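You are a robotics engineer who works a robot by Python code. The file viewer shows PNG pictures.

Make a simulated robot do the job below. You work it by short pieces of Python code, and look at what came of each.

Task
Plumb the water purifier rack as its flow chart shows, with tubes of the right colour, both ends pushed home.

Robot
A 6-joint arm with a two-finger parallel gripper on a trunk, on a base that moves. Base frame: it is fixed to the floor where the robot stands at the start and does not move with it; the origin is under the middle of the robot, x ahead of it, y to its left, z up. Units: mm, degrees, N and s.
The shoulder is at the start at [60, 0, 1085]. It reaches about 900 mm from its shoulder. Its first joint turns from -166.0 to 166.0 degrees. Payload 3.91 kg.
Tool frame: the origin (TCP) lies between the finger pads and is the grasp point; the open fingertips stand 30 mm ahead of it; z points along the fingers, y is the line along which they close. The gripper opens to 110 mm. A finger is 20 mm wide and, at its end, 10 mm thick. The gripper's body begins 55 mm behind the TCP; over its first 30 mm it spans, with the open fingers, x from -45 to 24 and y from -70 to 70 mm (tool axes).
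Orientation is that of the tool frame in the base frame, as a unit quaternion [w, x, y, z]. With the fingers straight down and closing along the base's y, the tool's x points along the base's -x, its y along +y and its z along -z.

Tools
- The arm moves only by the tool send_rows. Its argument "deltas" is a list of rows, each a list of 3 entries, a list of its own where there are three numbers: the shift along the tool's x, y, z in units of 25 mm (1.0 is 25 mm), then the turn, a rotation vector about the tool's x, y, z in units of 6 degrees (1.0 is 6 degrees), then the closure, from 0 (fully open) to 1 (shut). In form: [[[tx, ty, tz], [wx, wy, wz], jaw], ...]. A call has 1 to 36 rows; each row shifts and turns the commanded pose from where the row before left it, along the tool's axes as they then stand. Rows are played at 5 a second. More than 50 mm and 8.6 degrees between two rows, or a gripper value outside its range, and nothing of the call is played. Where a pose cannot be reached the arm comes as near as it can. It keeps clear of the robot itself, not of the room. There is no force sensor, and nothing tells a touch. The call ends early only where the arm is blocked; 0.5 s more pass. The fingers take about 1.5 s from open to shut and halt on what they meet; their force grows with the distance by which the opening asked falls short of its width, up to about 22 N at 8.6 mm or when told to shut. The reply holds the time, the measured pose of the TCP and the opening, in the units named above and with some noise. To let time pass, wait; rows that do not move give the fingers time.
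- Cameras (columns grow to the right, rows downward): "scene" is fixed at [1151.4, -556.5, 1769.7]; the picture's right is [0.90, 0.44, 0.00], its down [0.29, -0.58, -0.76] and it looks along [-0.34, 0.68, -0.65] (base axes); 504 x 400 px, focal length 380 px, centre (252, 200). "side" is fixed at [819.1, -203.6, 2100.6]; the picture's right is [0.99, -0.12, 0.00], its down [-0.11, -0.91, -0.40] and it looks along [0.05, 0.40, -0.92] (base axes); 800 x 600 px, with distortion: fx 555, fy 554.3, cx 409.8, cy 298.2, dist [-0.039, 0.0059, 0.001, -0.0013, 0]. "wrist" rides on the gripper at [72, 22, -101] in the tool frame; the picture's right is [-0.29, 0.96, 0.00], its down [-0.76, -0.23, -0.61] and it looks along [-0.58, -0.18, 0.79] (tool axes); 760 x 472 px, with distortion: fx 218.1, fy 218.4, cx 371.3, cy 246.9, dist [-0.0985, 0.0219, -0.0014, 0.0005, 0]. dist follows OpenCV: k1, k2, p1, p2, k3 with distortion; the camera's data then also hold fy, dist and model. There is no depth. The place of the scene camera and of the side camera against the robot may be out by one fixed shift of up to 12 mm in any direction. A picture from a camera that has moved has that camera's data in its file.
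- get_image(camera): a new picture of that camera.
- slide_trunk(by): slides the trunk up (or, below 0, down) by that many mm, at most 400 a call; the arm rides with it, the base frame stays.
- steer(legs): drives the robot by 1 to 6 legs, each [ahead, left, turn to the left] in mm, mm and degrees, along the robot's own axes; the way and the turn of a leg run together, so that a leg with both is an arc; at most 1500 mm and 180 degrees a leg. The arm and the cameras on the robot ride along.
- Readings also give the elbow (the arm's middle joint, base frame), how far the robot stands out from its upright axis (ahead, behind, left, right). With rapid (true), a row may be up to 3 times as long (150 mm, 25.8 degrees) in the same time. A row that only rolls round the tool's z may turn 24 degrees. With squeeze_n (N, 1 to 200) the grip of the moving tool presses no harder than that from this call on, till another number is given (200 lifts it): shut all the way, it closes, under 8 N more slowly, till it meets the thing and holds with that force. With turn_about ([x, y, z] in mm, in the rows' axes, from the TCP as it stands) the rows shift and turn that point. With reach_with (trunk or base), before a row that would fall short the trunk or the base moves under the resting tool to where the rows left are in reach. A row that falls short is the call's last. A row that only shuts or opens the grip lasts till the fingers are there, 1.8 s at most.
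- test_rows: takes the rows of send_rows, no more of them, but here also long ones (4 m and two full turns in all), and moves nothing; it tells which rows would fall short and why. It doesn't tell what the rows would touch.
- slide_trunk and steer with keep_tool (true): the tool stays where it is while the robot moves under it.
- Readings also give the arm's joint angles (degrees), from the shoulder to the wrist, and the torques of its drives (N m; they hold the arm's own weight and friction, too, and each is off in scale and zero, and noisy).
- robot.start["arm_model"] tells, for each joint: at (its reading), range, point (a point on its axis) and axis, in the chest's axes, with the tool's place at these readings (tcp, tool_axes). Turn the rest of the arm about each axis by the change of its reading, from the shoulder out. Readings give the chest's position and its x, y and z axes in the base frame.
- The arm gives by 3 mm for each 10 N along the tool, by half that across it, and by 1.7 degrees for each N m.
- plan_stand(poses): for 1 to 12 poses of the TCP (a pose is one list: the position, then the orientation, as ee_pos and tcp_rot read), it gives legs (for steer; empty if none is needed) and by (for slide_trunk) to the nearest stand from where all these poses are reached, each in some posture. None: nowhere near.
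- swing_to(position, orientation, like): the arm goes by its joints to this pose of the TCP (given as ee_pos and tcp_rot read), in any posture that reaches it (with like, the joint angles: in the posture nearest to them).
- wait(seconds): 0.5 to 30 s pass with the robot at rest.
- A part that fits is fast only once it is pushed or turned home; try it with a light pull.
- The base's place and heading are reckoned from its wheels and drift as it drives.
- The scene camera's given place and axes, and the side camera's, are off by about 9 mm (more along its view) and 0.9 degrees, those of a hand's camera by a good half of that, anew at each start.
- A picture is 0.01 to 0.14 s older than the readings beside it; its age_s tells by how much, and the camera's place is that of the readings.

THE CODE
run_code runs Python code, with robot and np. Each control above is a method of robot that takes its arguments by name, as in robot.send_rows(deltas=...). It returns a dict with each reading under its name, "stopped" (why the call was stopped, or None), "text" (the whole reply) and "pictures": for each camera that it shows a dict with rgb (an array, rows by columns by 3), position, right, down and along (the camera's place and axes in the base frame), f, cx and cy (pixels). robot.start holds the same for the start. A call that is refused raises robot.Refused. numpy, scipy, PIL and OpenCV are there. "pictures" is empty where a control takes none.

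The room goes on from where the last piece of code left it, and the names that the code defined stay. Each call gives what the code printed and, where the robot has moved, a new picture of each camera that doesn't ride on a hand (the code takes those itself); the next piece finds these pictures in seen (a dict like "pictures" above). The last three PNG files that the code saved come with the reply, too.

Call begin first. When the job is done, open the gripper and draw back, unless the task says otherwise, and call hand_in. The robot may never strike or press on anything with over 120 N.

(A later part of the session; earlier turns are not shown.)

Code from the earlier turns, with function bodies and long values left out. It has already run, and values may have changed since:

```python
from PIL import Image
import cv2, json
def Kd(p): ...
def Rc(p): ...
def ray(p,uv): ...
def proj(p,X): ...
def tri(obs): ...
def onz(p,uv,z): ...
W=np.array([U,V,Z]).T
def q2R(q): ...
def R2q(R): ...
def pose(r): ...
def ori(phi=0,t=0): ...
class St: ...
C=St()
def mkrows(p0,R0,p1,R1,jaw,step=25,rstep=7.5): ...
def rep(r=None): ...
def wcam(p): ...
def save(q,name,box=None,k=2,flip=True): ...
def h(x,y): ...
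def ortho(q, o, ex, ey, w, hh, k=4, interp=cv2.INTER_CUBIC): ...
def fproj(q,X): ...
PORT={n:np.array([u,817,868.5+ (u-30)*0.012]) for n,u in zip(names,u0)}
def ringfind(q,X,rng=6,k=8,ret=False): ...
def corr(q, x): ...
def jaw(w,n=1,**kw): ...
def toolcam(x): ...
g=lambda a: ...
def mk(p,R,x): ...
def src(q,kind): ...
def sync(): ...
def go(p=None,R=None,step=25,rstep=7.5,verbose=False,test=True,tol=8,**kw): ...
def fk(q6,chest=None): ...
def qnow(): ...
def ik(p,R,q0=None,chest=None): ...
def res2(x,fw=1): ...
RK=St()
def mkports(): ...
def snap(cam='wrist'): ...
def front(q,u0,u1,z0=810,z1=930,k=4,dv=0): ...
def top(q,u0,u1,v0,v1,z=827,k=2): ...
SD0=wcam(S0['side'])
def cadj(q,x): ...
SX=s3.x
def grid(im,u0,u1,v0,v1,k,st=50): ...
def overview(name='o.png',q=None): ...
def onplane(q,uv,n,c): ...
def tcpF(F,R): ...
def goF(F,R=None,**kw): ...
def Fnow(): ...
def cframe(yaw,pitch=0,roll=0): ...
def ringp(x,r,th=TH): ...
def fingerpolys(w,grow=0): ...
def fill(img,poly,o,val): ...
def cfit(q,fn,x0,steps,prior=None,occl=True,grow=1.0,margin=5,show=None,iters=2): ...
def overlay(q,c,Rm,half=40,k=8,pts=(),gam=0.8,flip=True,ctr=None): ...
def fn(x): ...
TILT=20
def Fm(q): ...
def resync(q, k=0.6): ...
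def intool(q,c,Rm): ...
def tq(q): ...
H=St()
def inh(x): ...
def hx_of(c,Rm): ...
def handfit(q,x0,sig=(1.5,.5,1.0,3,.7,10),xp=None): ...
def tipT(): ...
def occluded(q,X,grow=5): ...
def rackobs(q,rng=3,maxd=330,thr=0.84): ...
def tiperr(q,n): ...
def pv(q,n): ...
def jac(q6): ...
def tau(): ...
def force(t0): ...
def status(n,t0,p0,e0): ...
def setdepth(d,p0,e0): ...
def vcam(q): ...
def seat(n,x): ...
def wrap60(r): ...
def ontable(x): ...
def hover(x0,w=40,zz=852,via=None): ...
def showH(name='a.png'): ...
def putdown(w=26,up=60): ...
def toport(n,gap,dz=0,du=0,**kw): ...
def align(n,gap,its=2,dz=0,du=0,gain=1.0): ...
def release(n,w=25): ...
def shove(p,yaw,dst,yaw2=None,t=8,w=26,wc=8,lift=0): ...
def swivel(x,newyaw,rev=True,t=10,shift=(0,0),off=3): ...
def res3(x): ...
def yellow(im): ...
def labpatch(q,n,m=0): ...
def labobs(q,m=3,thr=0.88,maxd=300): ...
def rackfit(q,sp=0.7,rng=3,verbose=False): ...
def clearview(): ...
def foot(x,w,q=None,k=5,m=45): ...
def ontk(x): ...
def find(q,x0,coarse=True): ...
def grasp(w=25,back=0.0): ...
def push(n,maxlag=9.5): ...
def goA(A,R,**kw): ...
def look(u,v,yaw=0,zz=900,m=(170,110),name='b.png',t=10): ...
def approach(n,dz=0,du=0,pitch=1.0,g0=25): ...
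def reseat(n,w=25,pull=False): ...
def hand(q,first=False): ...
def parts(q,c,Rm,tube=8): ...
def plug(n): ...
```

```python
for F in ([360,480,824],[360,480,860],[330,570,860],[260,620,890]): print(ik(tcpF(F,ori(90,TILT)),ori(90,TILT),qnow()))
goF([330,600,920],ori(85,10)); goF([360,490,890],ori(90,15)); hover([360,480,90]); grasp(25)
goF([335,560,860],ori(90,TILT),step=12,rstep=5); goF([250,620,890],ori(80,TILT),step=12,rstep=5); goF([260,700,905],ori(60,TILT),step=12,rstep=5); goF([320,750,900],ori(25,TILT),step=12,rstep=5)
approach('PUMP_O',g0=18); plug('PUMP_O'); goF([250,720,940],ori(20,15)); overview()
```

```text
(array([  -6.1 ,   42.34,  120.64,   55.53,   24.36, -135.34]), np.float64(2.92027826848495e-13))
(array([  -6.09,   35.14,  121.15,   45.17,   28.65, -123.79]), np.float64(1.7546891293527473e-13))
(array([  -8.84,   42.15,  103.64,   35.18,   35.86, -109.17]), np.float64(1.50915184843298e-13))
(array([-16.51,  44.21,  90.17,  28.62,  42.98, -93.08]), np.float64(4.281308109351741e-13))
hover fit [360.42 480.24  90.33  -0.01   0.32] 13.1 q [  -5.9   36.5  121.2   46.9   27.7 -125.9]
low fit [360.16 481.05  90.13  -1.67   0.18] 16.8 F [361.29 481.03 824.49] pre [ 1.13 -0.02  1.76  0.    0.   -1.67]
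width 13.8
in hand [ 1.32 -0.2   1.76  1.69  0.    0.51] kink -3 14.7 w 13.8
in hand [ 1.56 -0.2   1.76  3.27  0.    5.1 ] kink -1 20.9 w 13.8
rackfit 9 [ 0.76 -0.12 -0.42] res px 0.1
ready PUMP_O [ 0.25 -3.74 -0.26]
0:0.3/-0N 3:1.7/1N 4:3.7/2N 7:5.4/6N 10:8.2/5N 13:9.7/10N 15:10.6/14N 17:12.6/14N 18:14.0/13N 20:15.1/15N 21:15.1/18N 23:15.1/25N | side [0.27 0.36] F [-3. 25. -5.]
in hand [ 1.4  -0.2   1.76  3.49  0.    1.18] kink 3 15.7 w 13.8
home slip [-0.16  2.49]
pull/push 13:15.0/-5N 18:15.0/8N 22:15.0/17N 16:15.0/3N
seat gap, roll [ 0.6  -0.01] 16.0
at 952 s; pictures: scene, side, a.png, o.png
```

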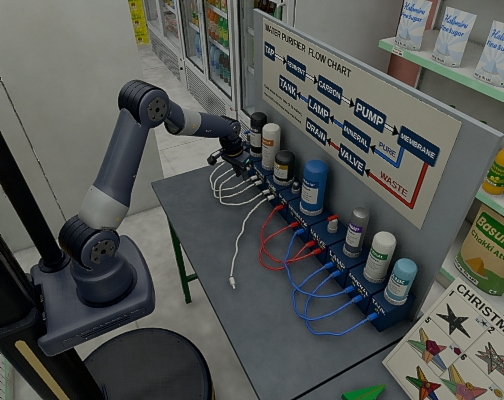

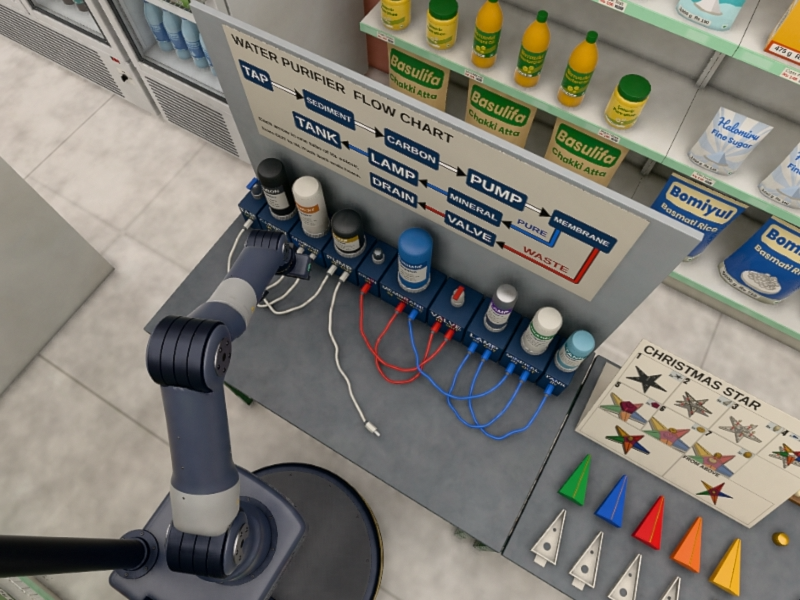

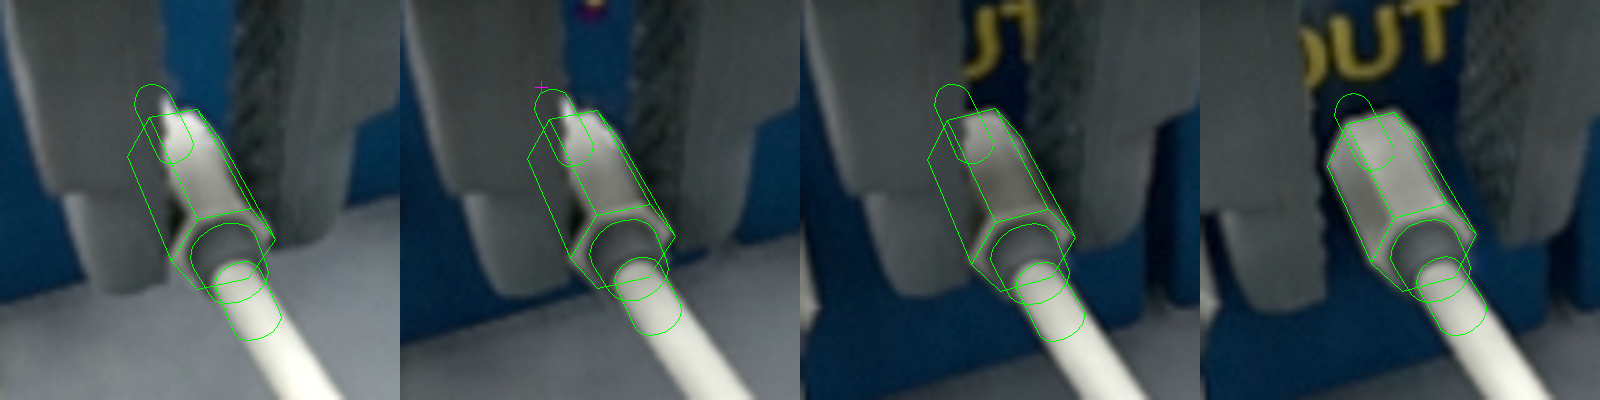

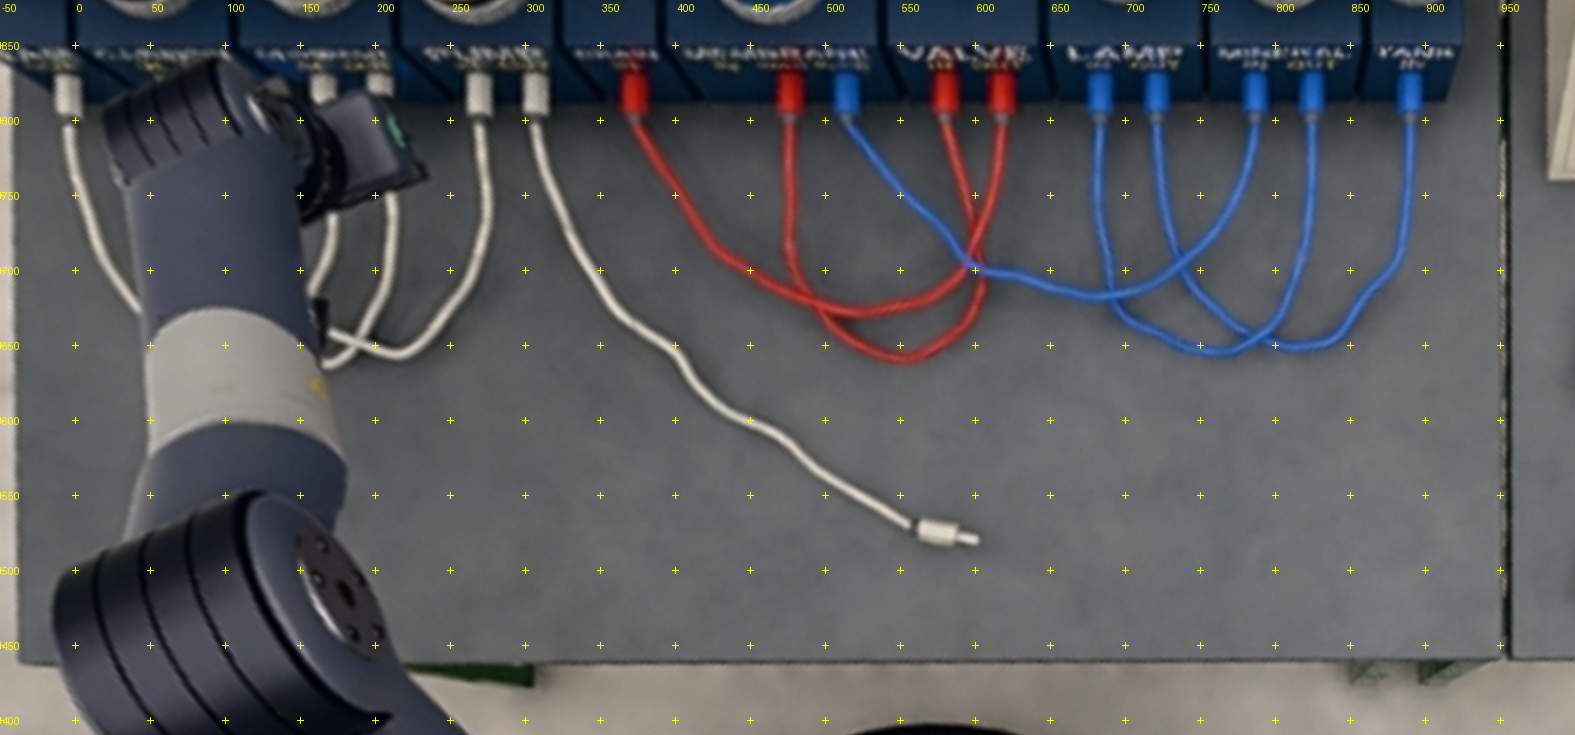

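```python
goF([420,660,930],ori(-50,10)); goF([572,540,900],ori(-98,15)); hover([572,525,-100,0,-20]); grasp(25)
goF([555,590,880],ori(-75,TILT),step=12,rstep=5); goF([510,680,905],ori(-45,TILT),step=12,rstep=5); goF([455,755,905],ori(-10,TILT),step=12,rstep=5)
approach('MEM_I',g0=18); plug('MEM_I'); goF([300,720,940],ori(10,15)); overview()
```

```text
hover fit [ 571.78  527.16 -102.01   -2.08  -21.62] 16.6 q [  3.5  40.1 111.  -34.6  36.6 126.8]
low fit [ 571.52  526.18 -102.21   -1.24  -19.8 ] 20.3 F [571.28 526.26 824.74] pre [ 0.25 -0.03  1.62  0.    0.   -1.24]
width 13.7
in hand [ 0.92 -0.2   1.62  2.01  0.   -0.3 ] kink -23 16.0 w 13.7
in hand [ 0.26 -0.2   1.62  3.31  0.   -1.08] kink -2 17.0 w 13.7
rackfit 7 [ 0.27 -0.45  0.25] res px 0.06
ready MEM_I [-0.27 -3.76  0.29]
1:0.1/-1N 2:2.4/-0N 4:3.5/2N 7:4.7/5N 10:7.8/3N 13:9.6/10N 15:10.1/13N 17:10.8/16N 19:14.0/13N 20:14.7/14N 21:14.7/17N | side [0.18 0.36] F [-0. 17. -4.]
in hand [ 0.89 -0.2   1.62  3.45  0.   -1.43] kink -1 15.4 w 13.7
home slip [0.63 2.45]
pull/push 12:14.6/-9N 18:14.6/7N 21:14.7/17N 15:14.7/3N
seat gap, roll [ 0.05 -0.96] 15.8
at 997 s; pictures: scene, side, a.png, o.png
```

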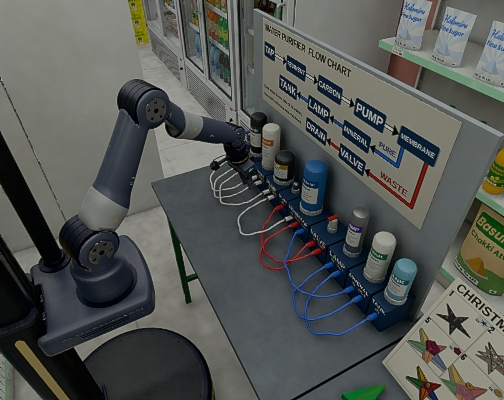

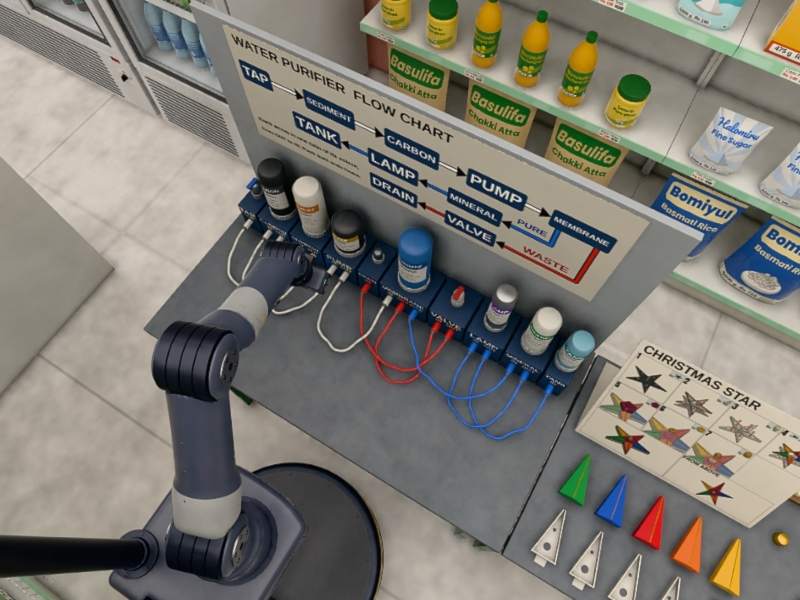

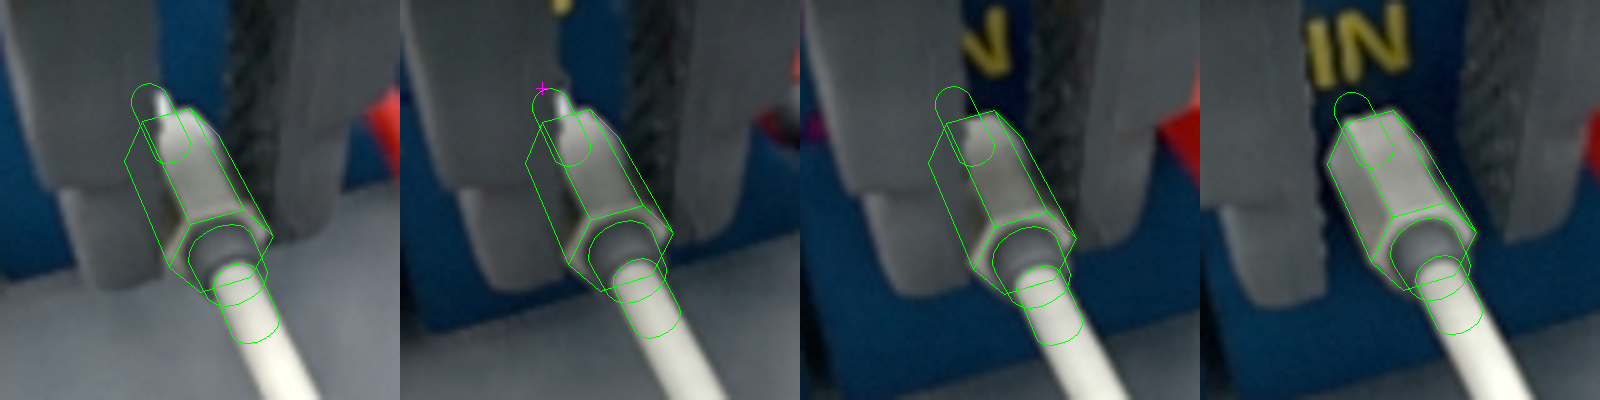

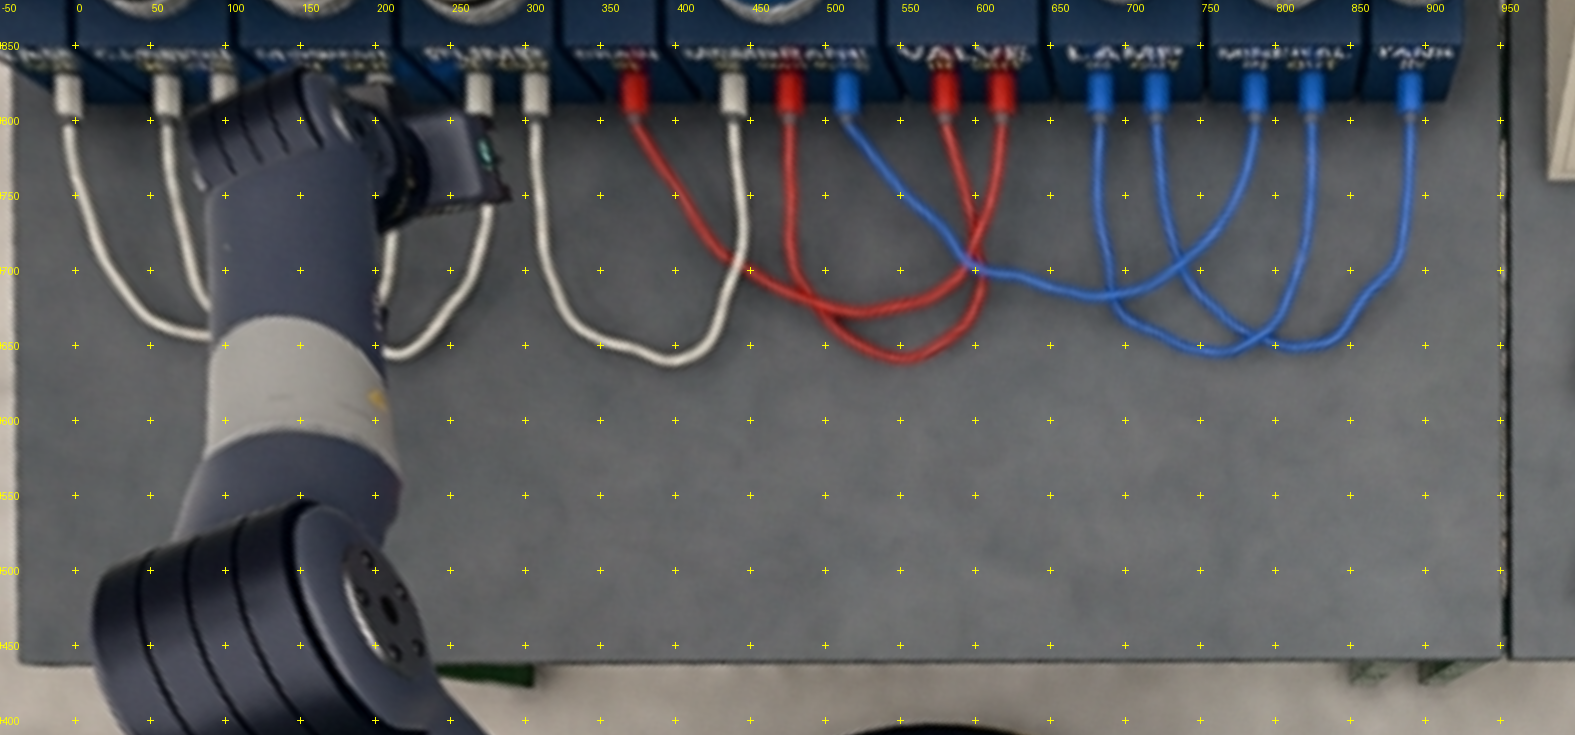

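```python
for n in ('SED_O','SED_I','CARB_I'): reseat(n)
print(ik(tcpF(PORT['TAP']+[0,-5,-2],ori(0,TILT)),ori(0,TILT),qnow()), qnow())
showH()
```

```text
SED_O gap before 0.82 start 14.2 w 13.7 2.5:0.0/8N 4.5:0.2/14N 6.0:0.2/18N 7.2:0.2/20N 0.9:0.2/3N
seat gap, roll [ 0.38 -1.55] 17.1
SED_I gap before 1.01 start 14.8 w 13.6 2.5:0.1/5N 4.5:0.0/10N 6.0:0.2/14N 7.2:0.3/17N 1.0:0.3/2N
seat gap, roll [ 0.67 -2.45] 19.1
CARB_I gap before 1.06 start 14.6 w 13.7 2.5:-0.0/5N 4.5:0.0/12N 6.0:0.4/17N 7.2:0.3/19N 1.0:0.6/3N
seat gap, roll [ 0.47 -2.13] 19.4
(array([-39.15,  89.07,   1.31, -13.24,  74.43,  42.14]), np.float64(2.3769901335545304e-10)) [-37.1  64.1  44.1 -14.3  56.3  44.4]
at 1040 s; pictures: scene, side, a.png
```

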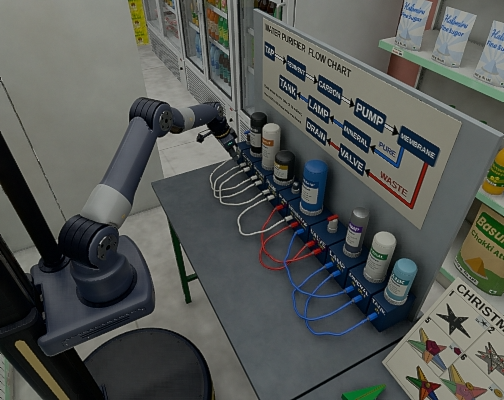

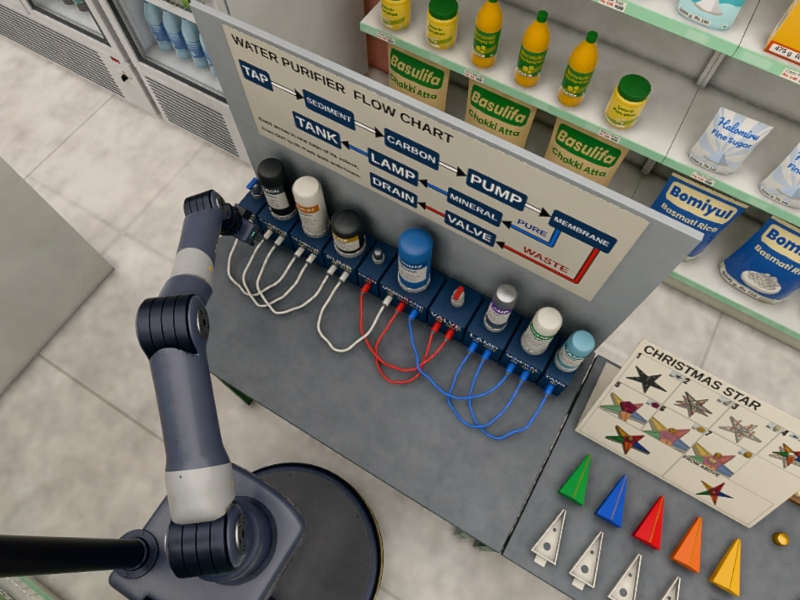

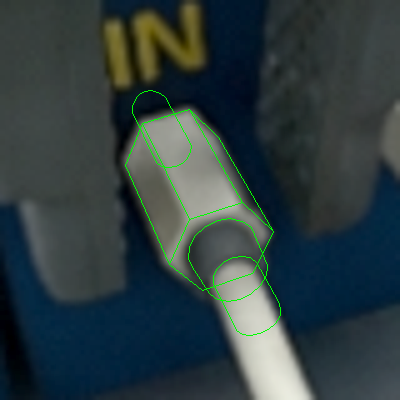

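```python
goF([280,680,950],ori(0,15))
r=robot.steer(legs=[[-5,90,0]]); C.last=r; sync(); print(r['stopped'],W.T@np.r_[r['robot x, y, heading'][:2],0]); rep()
jaw(110); D=[]
for F in ([190,735,915],[110,735,915],[150,740,925]):
    goF(F,ori(0,20)); go(); q=snap(); resync(q); rackfit(q,sp=5,verbose=True); D.append(q['Pv']-q['P'])
print(np.mean(D,0))
```

```text
None [391.04 124.16   0.  ]
t 1043.8 pos [191.14 664.79 978.  ] err [0. 0. 0.] rot err [0. 0. 0.] w 24.6 q [-23.7, 39.1, 0.0, 84.2, -9.3, 43.4, 30.7]
rackfit 3 [-0.39  0.18  0.4 ] res px 0.04
rackfit 3 [ 0.21 -0.64  0.12] res px 0.03
rackfit 4 [-0.13 -0.88  0.28] res px 0.05
[-0.1  -0.45  0.27]
at 1050 s; pictures: scene, side
```

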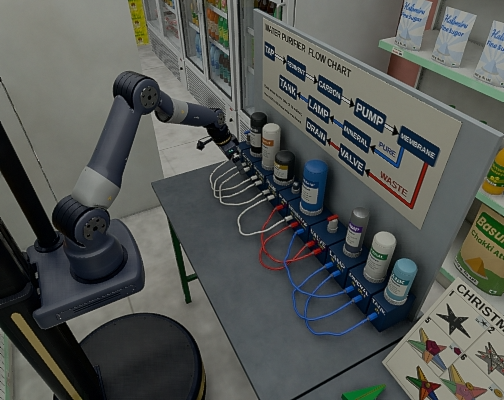

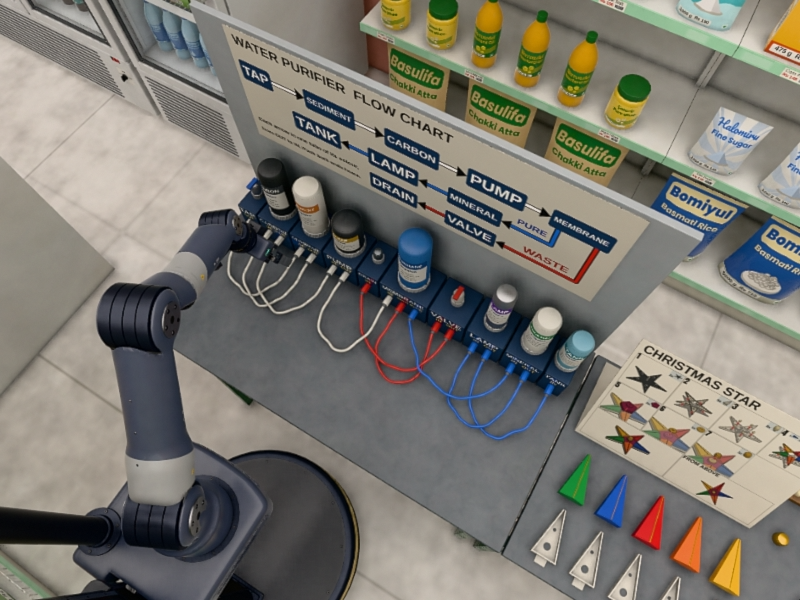

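```python
reseat('TAP'); jaw(110); FIN=[]
for u in (90,240,400,560,720):
    goF([u,735,925],ori(0,10)); go(); q=snap(); resync(q); FIN.append(rackfit(q,sp=1.5))
rows=[]
for q,u in zip(FIN,(90,240,400,560,760)):
    c=vcam(q); im=ortho(c,RK.o+RK.u*(u-150-RK.o[0])+RK.n*45,RK.u,-RK.n,300,100,3)
    im=np.ascontiguousarray(im); cv2.line(im,(0,int(69.5*3)),(900,int(69.5*3)),(0,255,0),1); rows.append(im)
Image.fromarray(np.vstack(rows)).save('a.png')
sd=cadj(SD0,SX); Image.fromarray(ortho(sd,[20,912,1420],[1,0,0],[0,0,-1],900,420,1.6)).save('b.png')
goF([400,560,1000],ori(0,0)); go(); q=snap(); save(q,'c.png',k=1.8)
```

```text
TAP gap before 0.84 start 14.1 w 13.4 2.5:0.1/8N 4.5:-0.0/12N 6.0:0.7/15N 7.2:0.7/18N 1.4:0.7/3N
seat gap, roll [ 0.4  -1.82] 15.0
at 1081 s; pictures: scene, side, a.png, b.png, c.png
```

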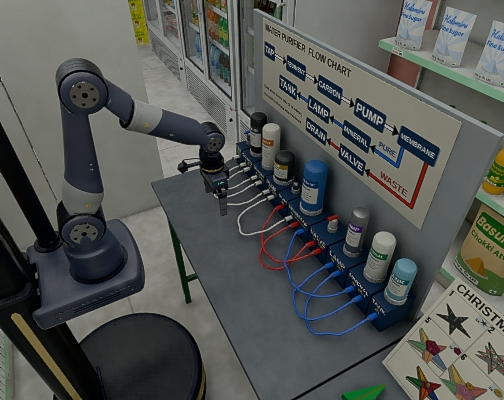

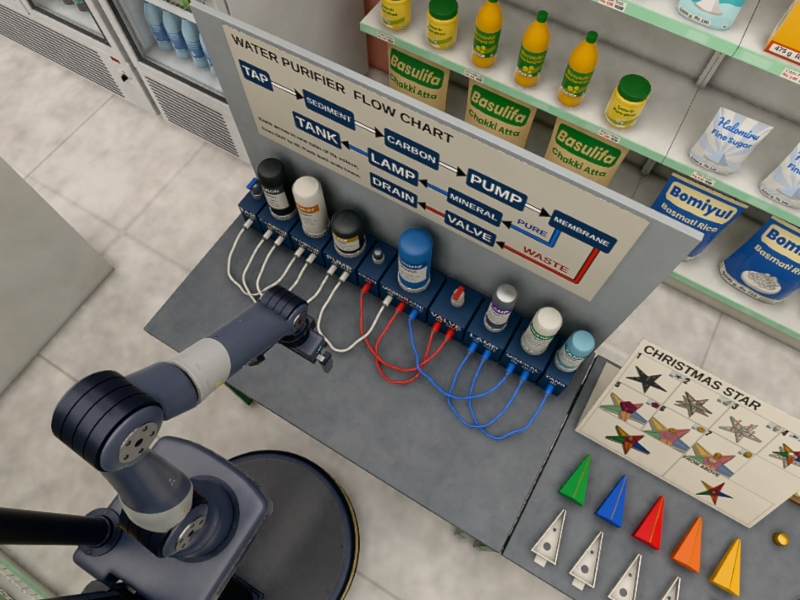

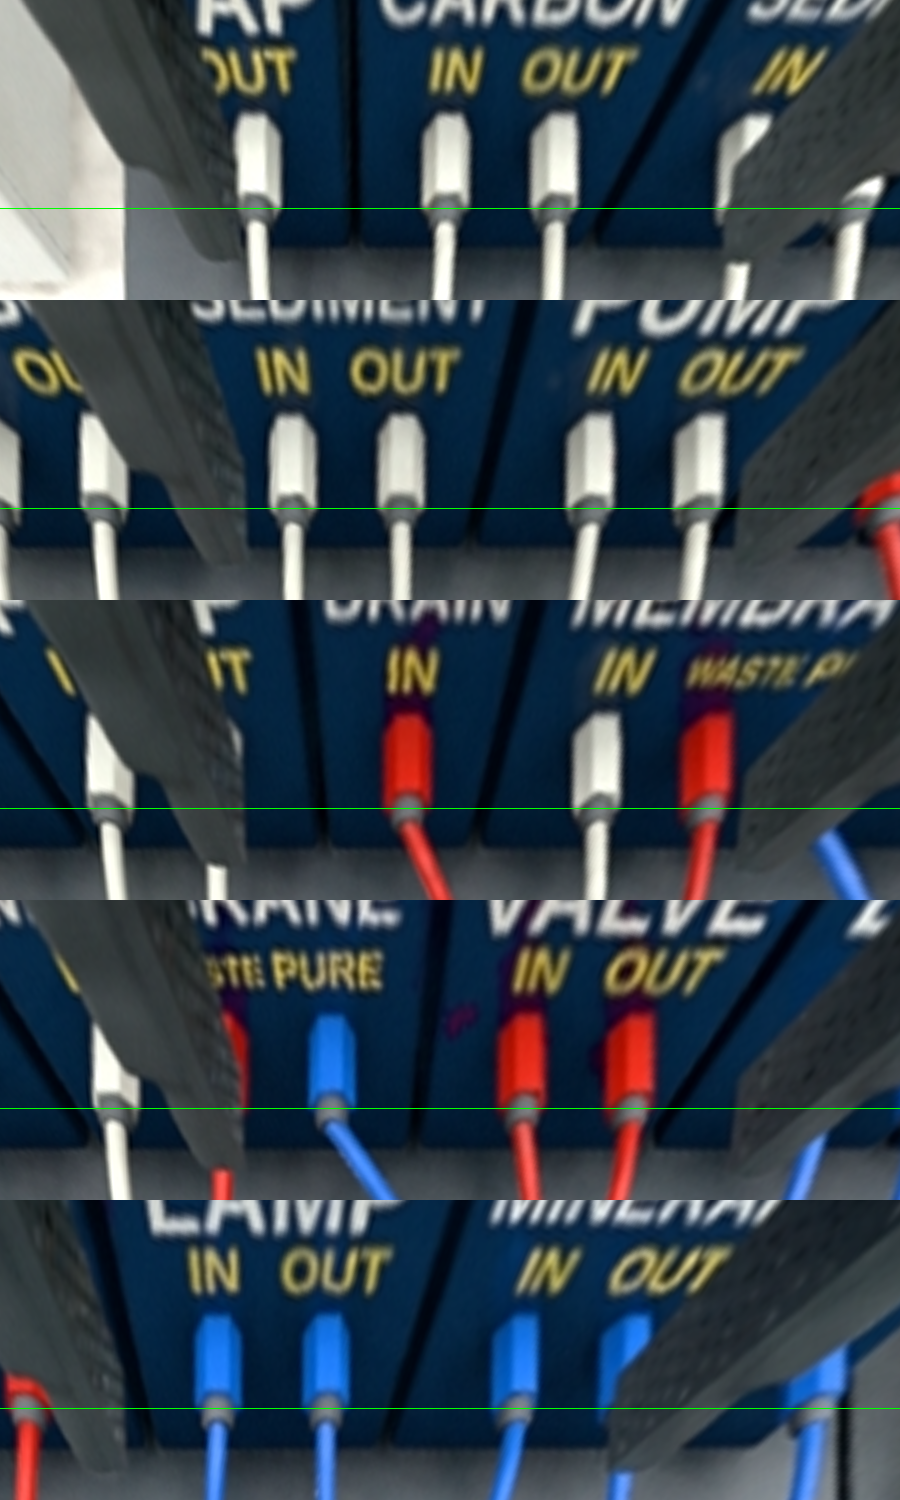

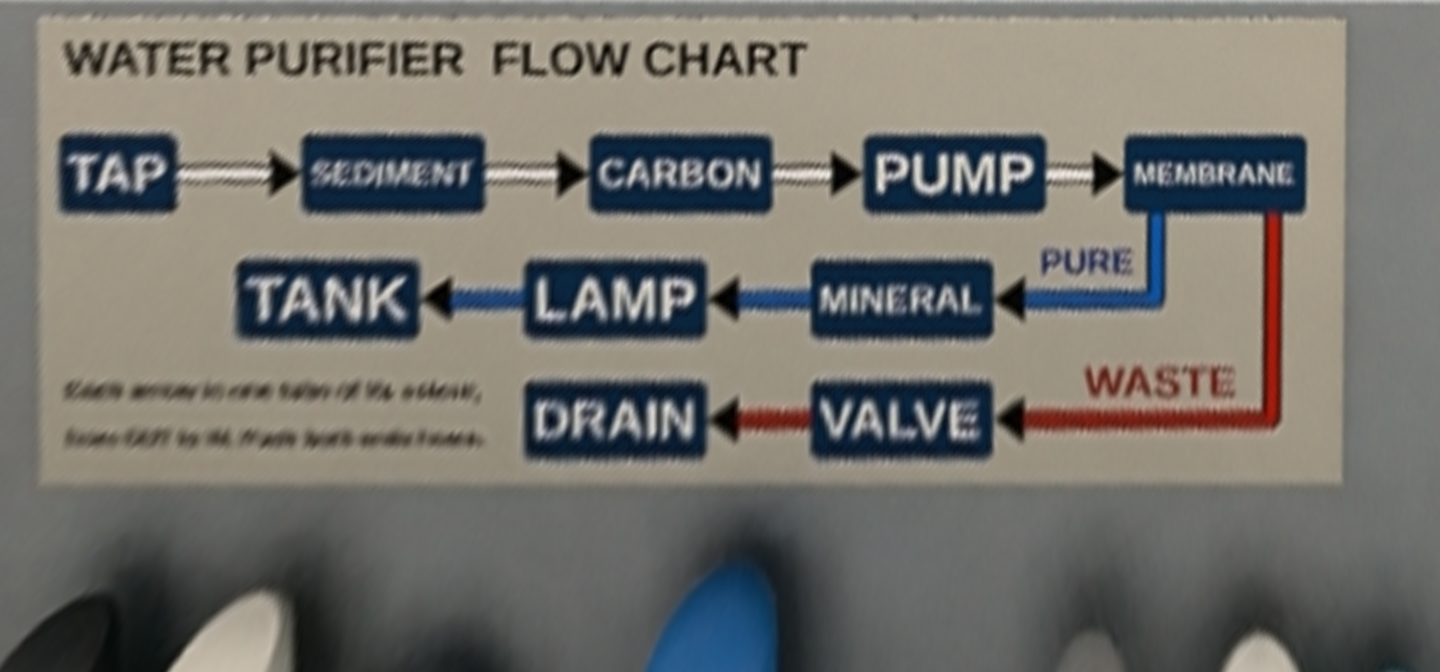

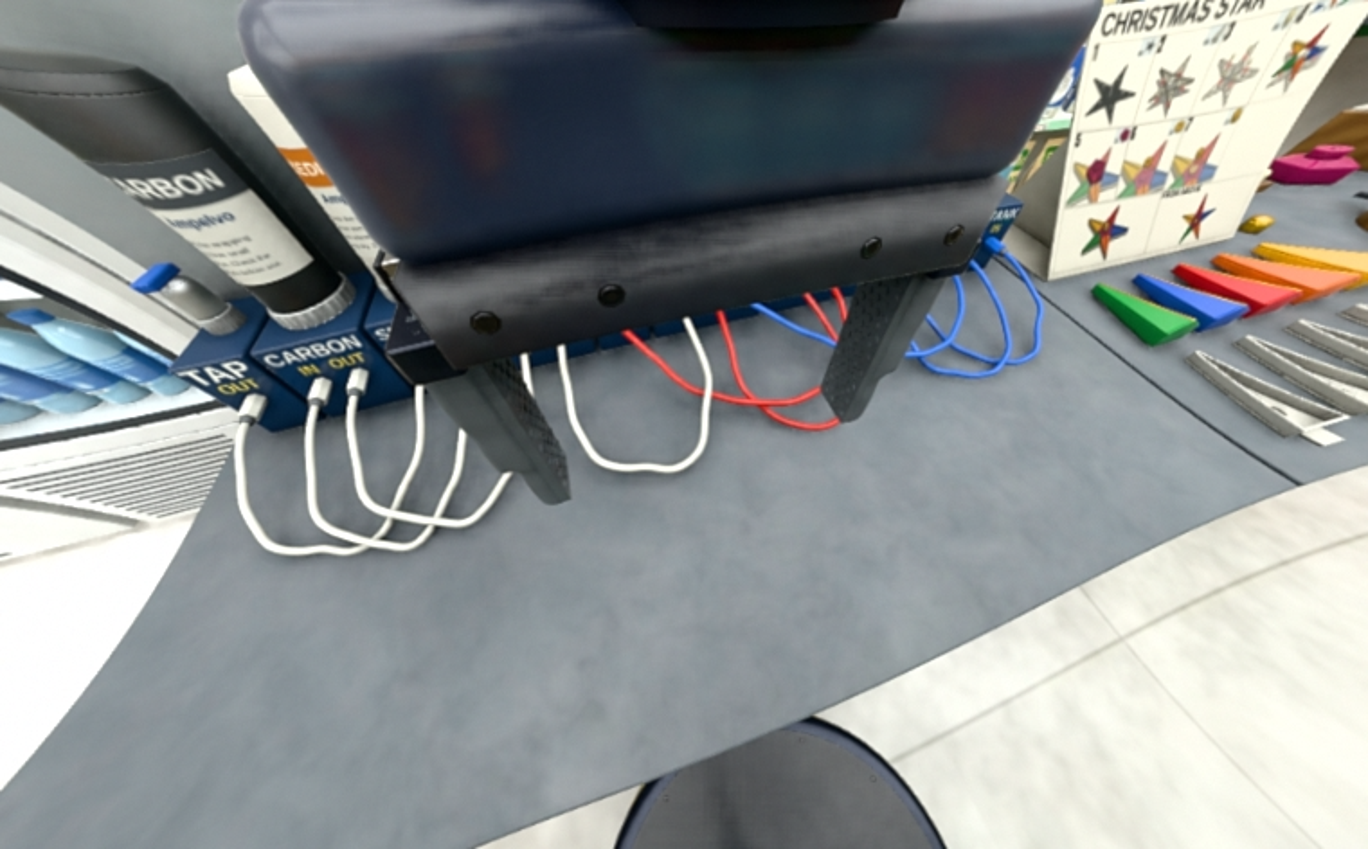

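```python
goF([400,470,1030],ori(0,0)); r=robot.wait(seconds=3); C.last=r; rep(); overview()
```

```text
t 1085.5 pos [ 399.27  468.97 1060.7 ] err [-0.73 -1.03  0.7 ] rot err [ 0.26  0.26 -0.13] w 109.9 q [3.3, 5.3, 0.0, 112.9, 0.3, 61.6, -2.2]
at 1085 s; pictures: scene, side, o.png
```

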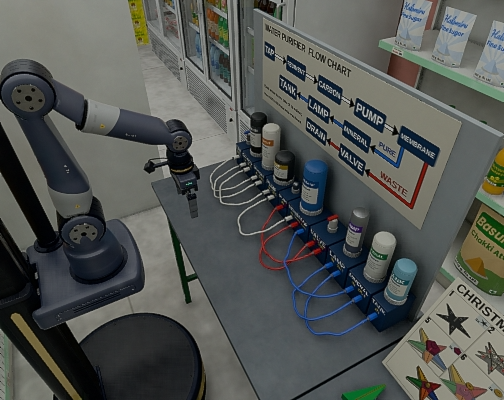

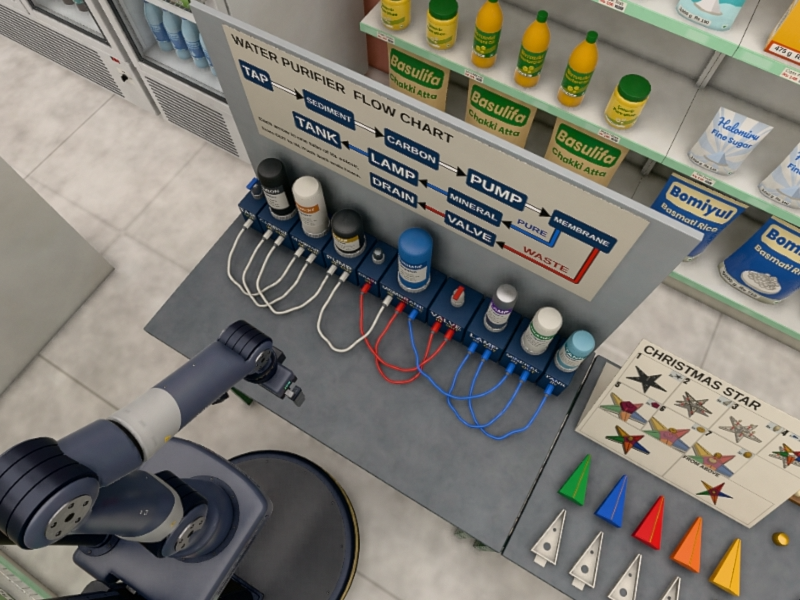

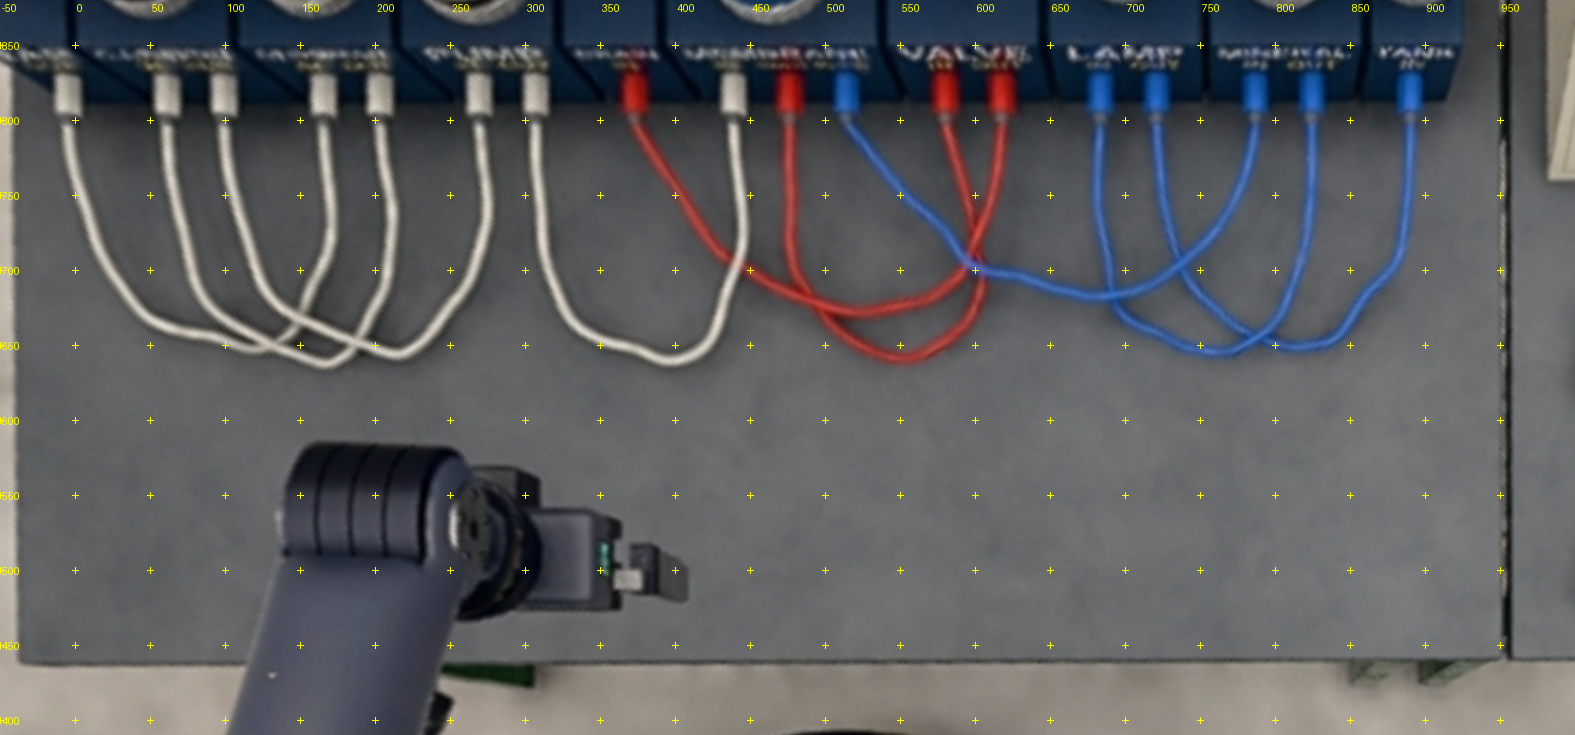

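Request:
hand_in()

```text
Handed in.
```

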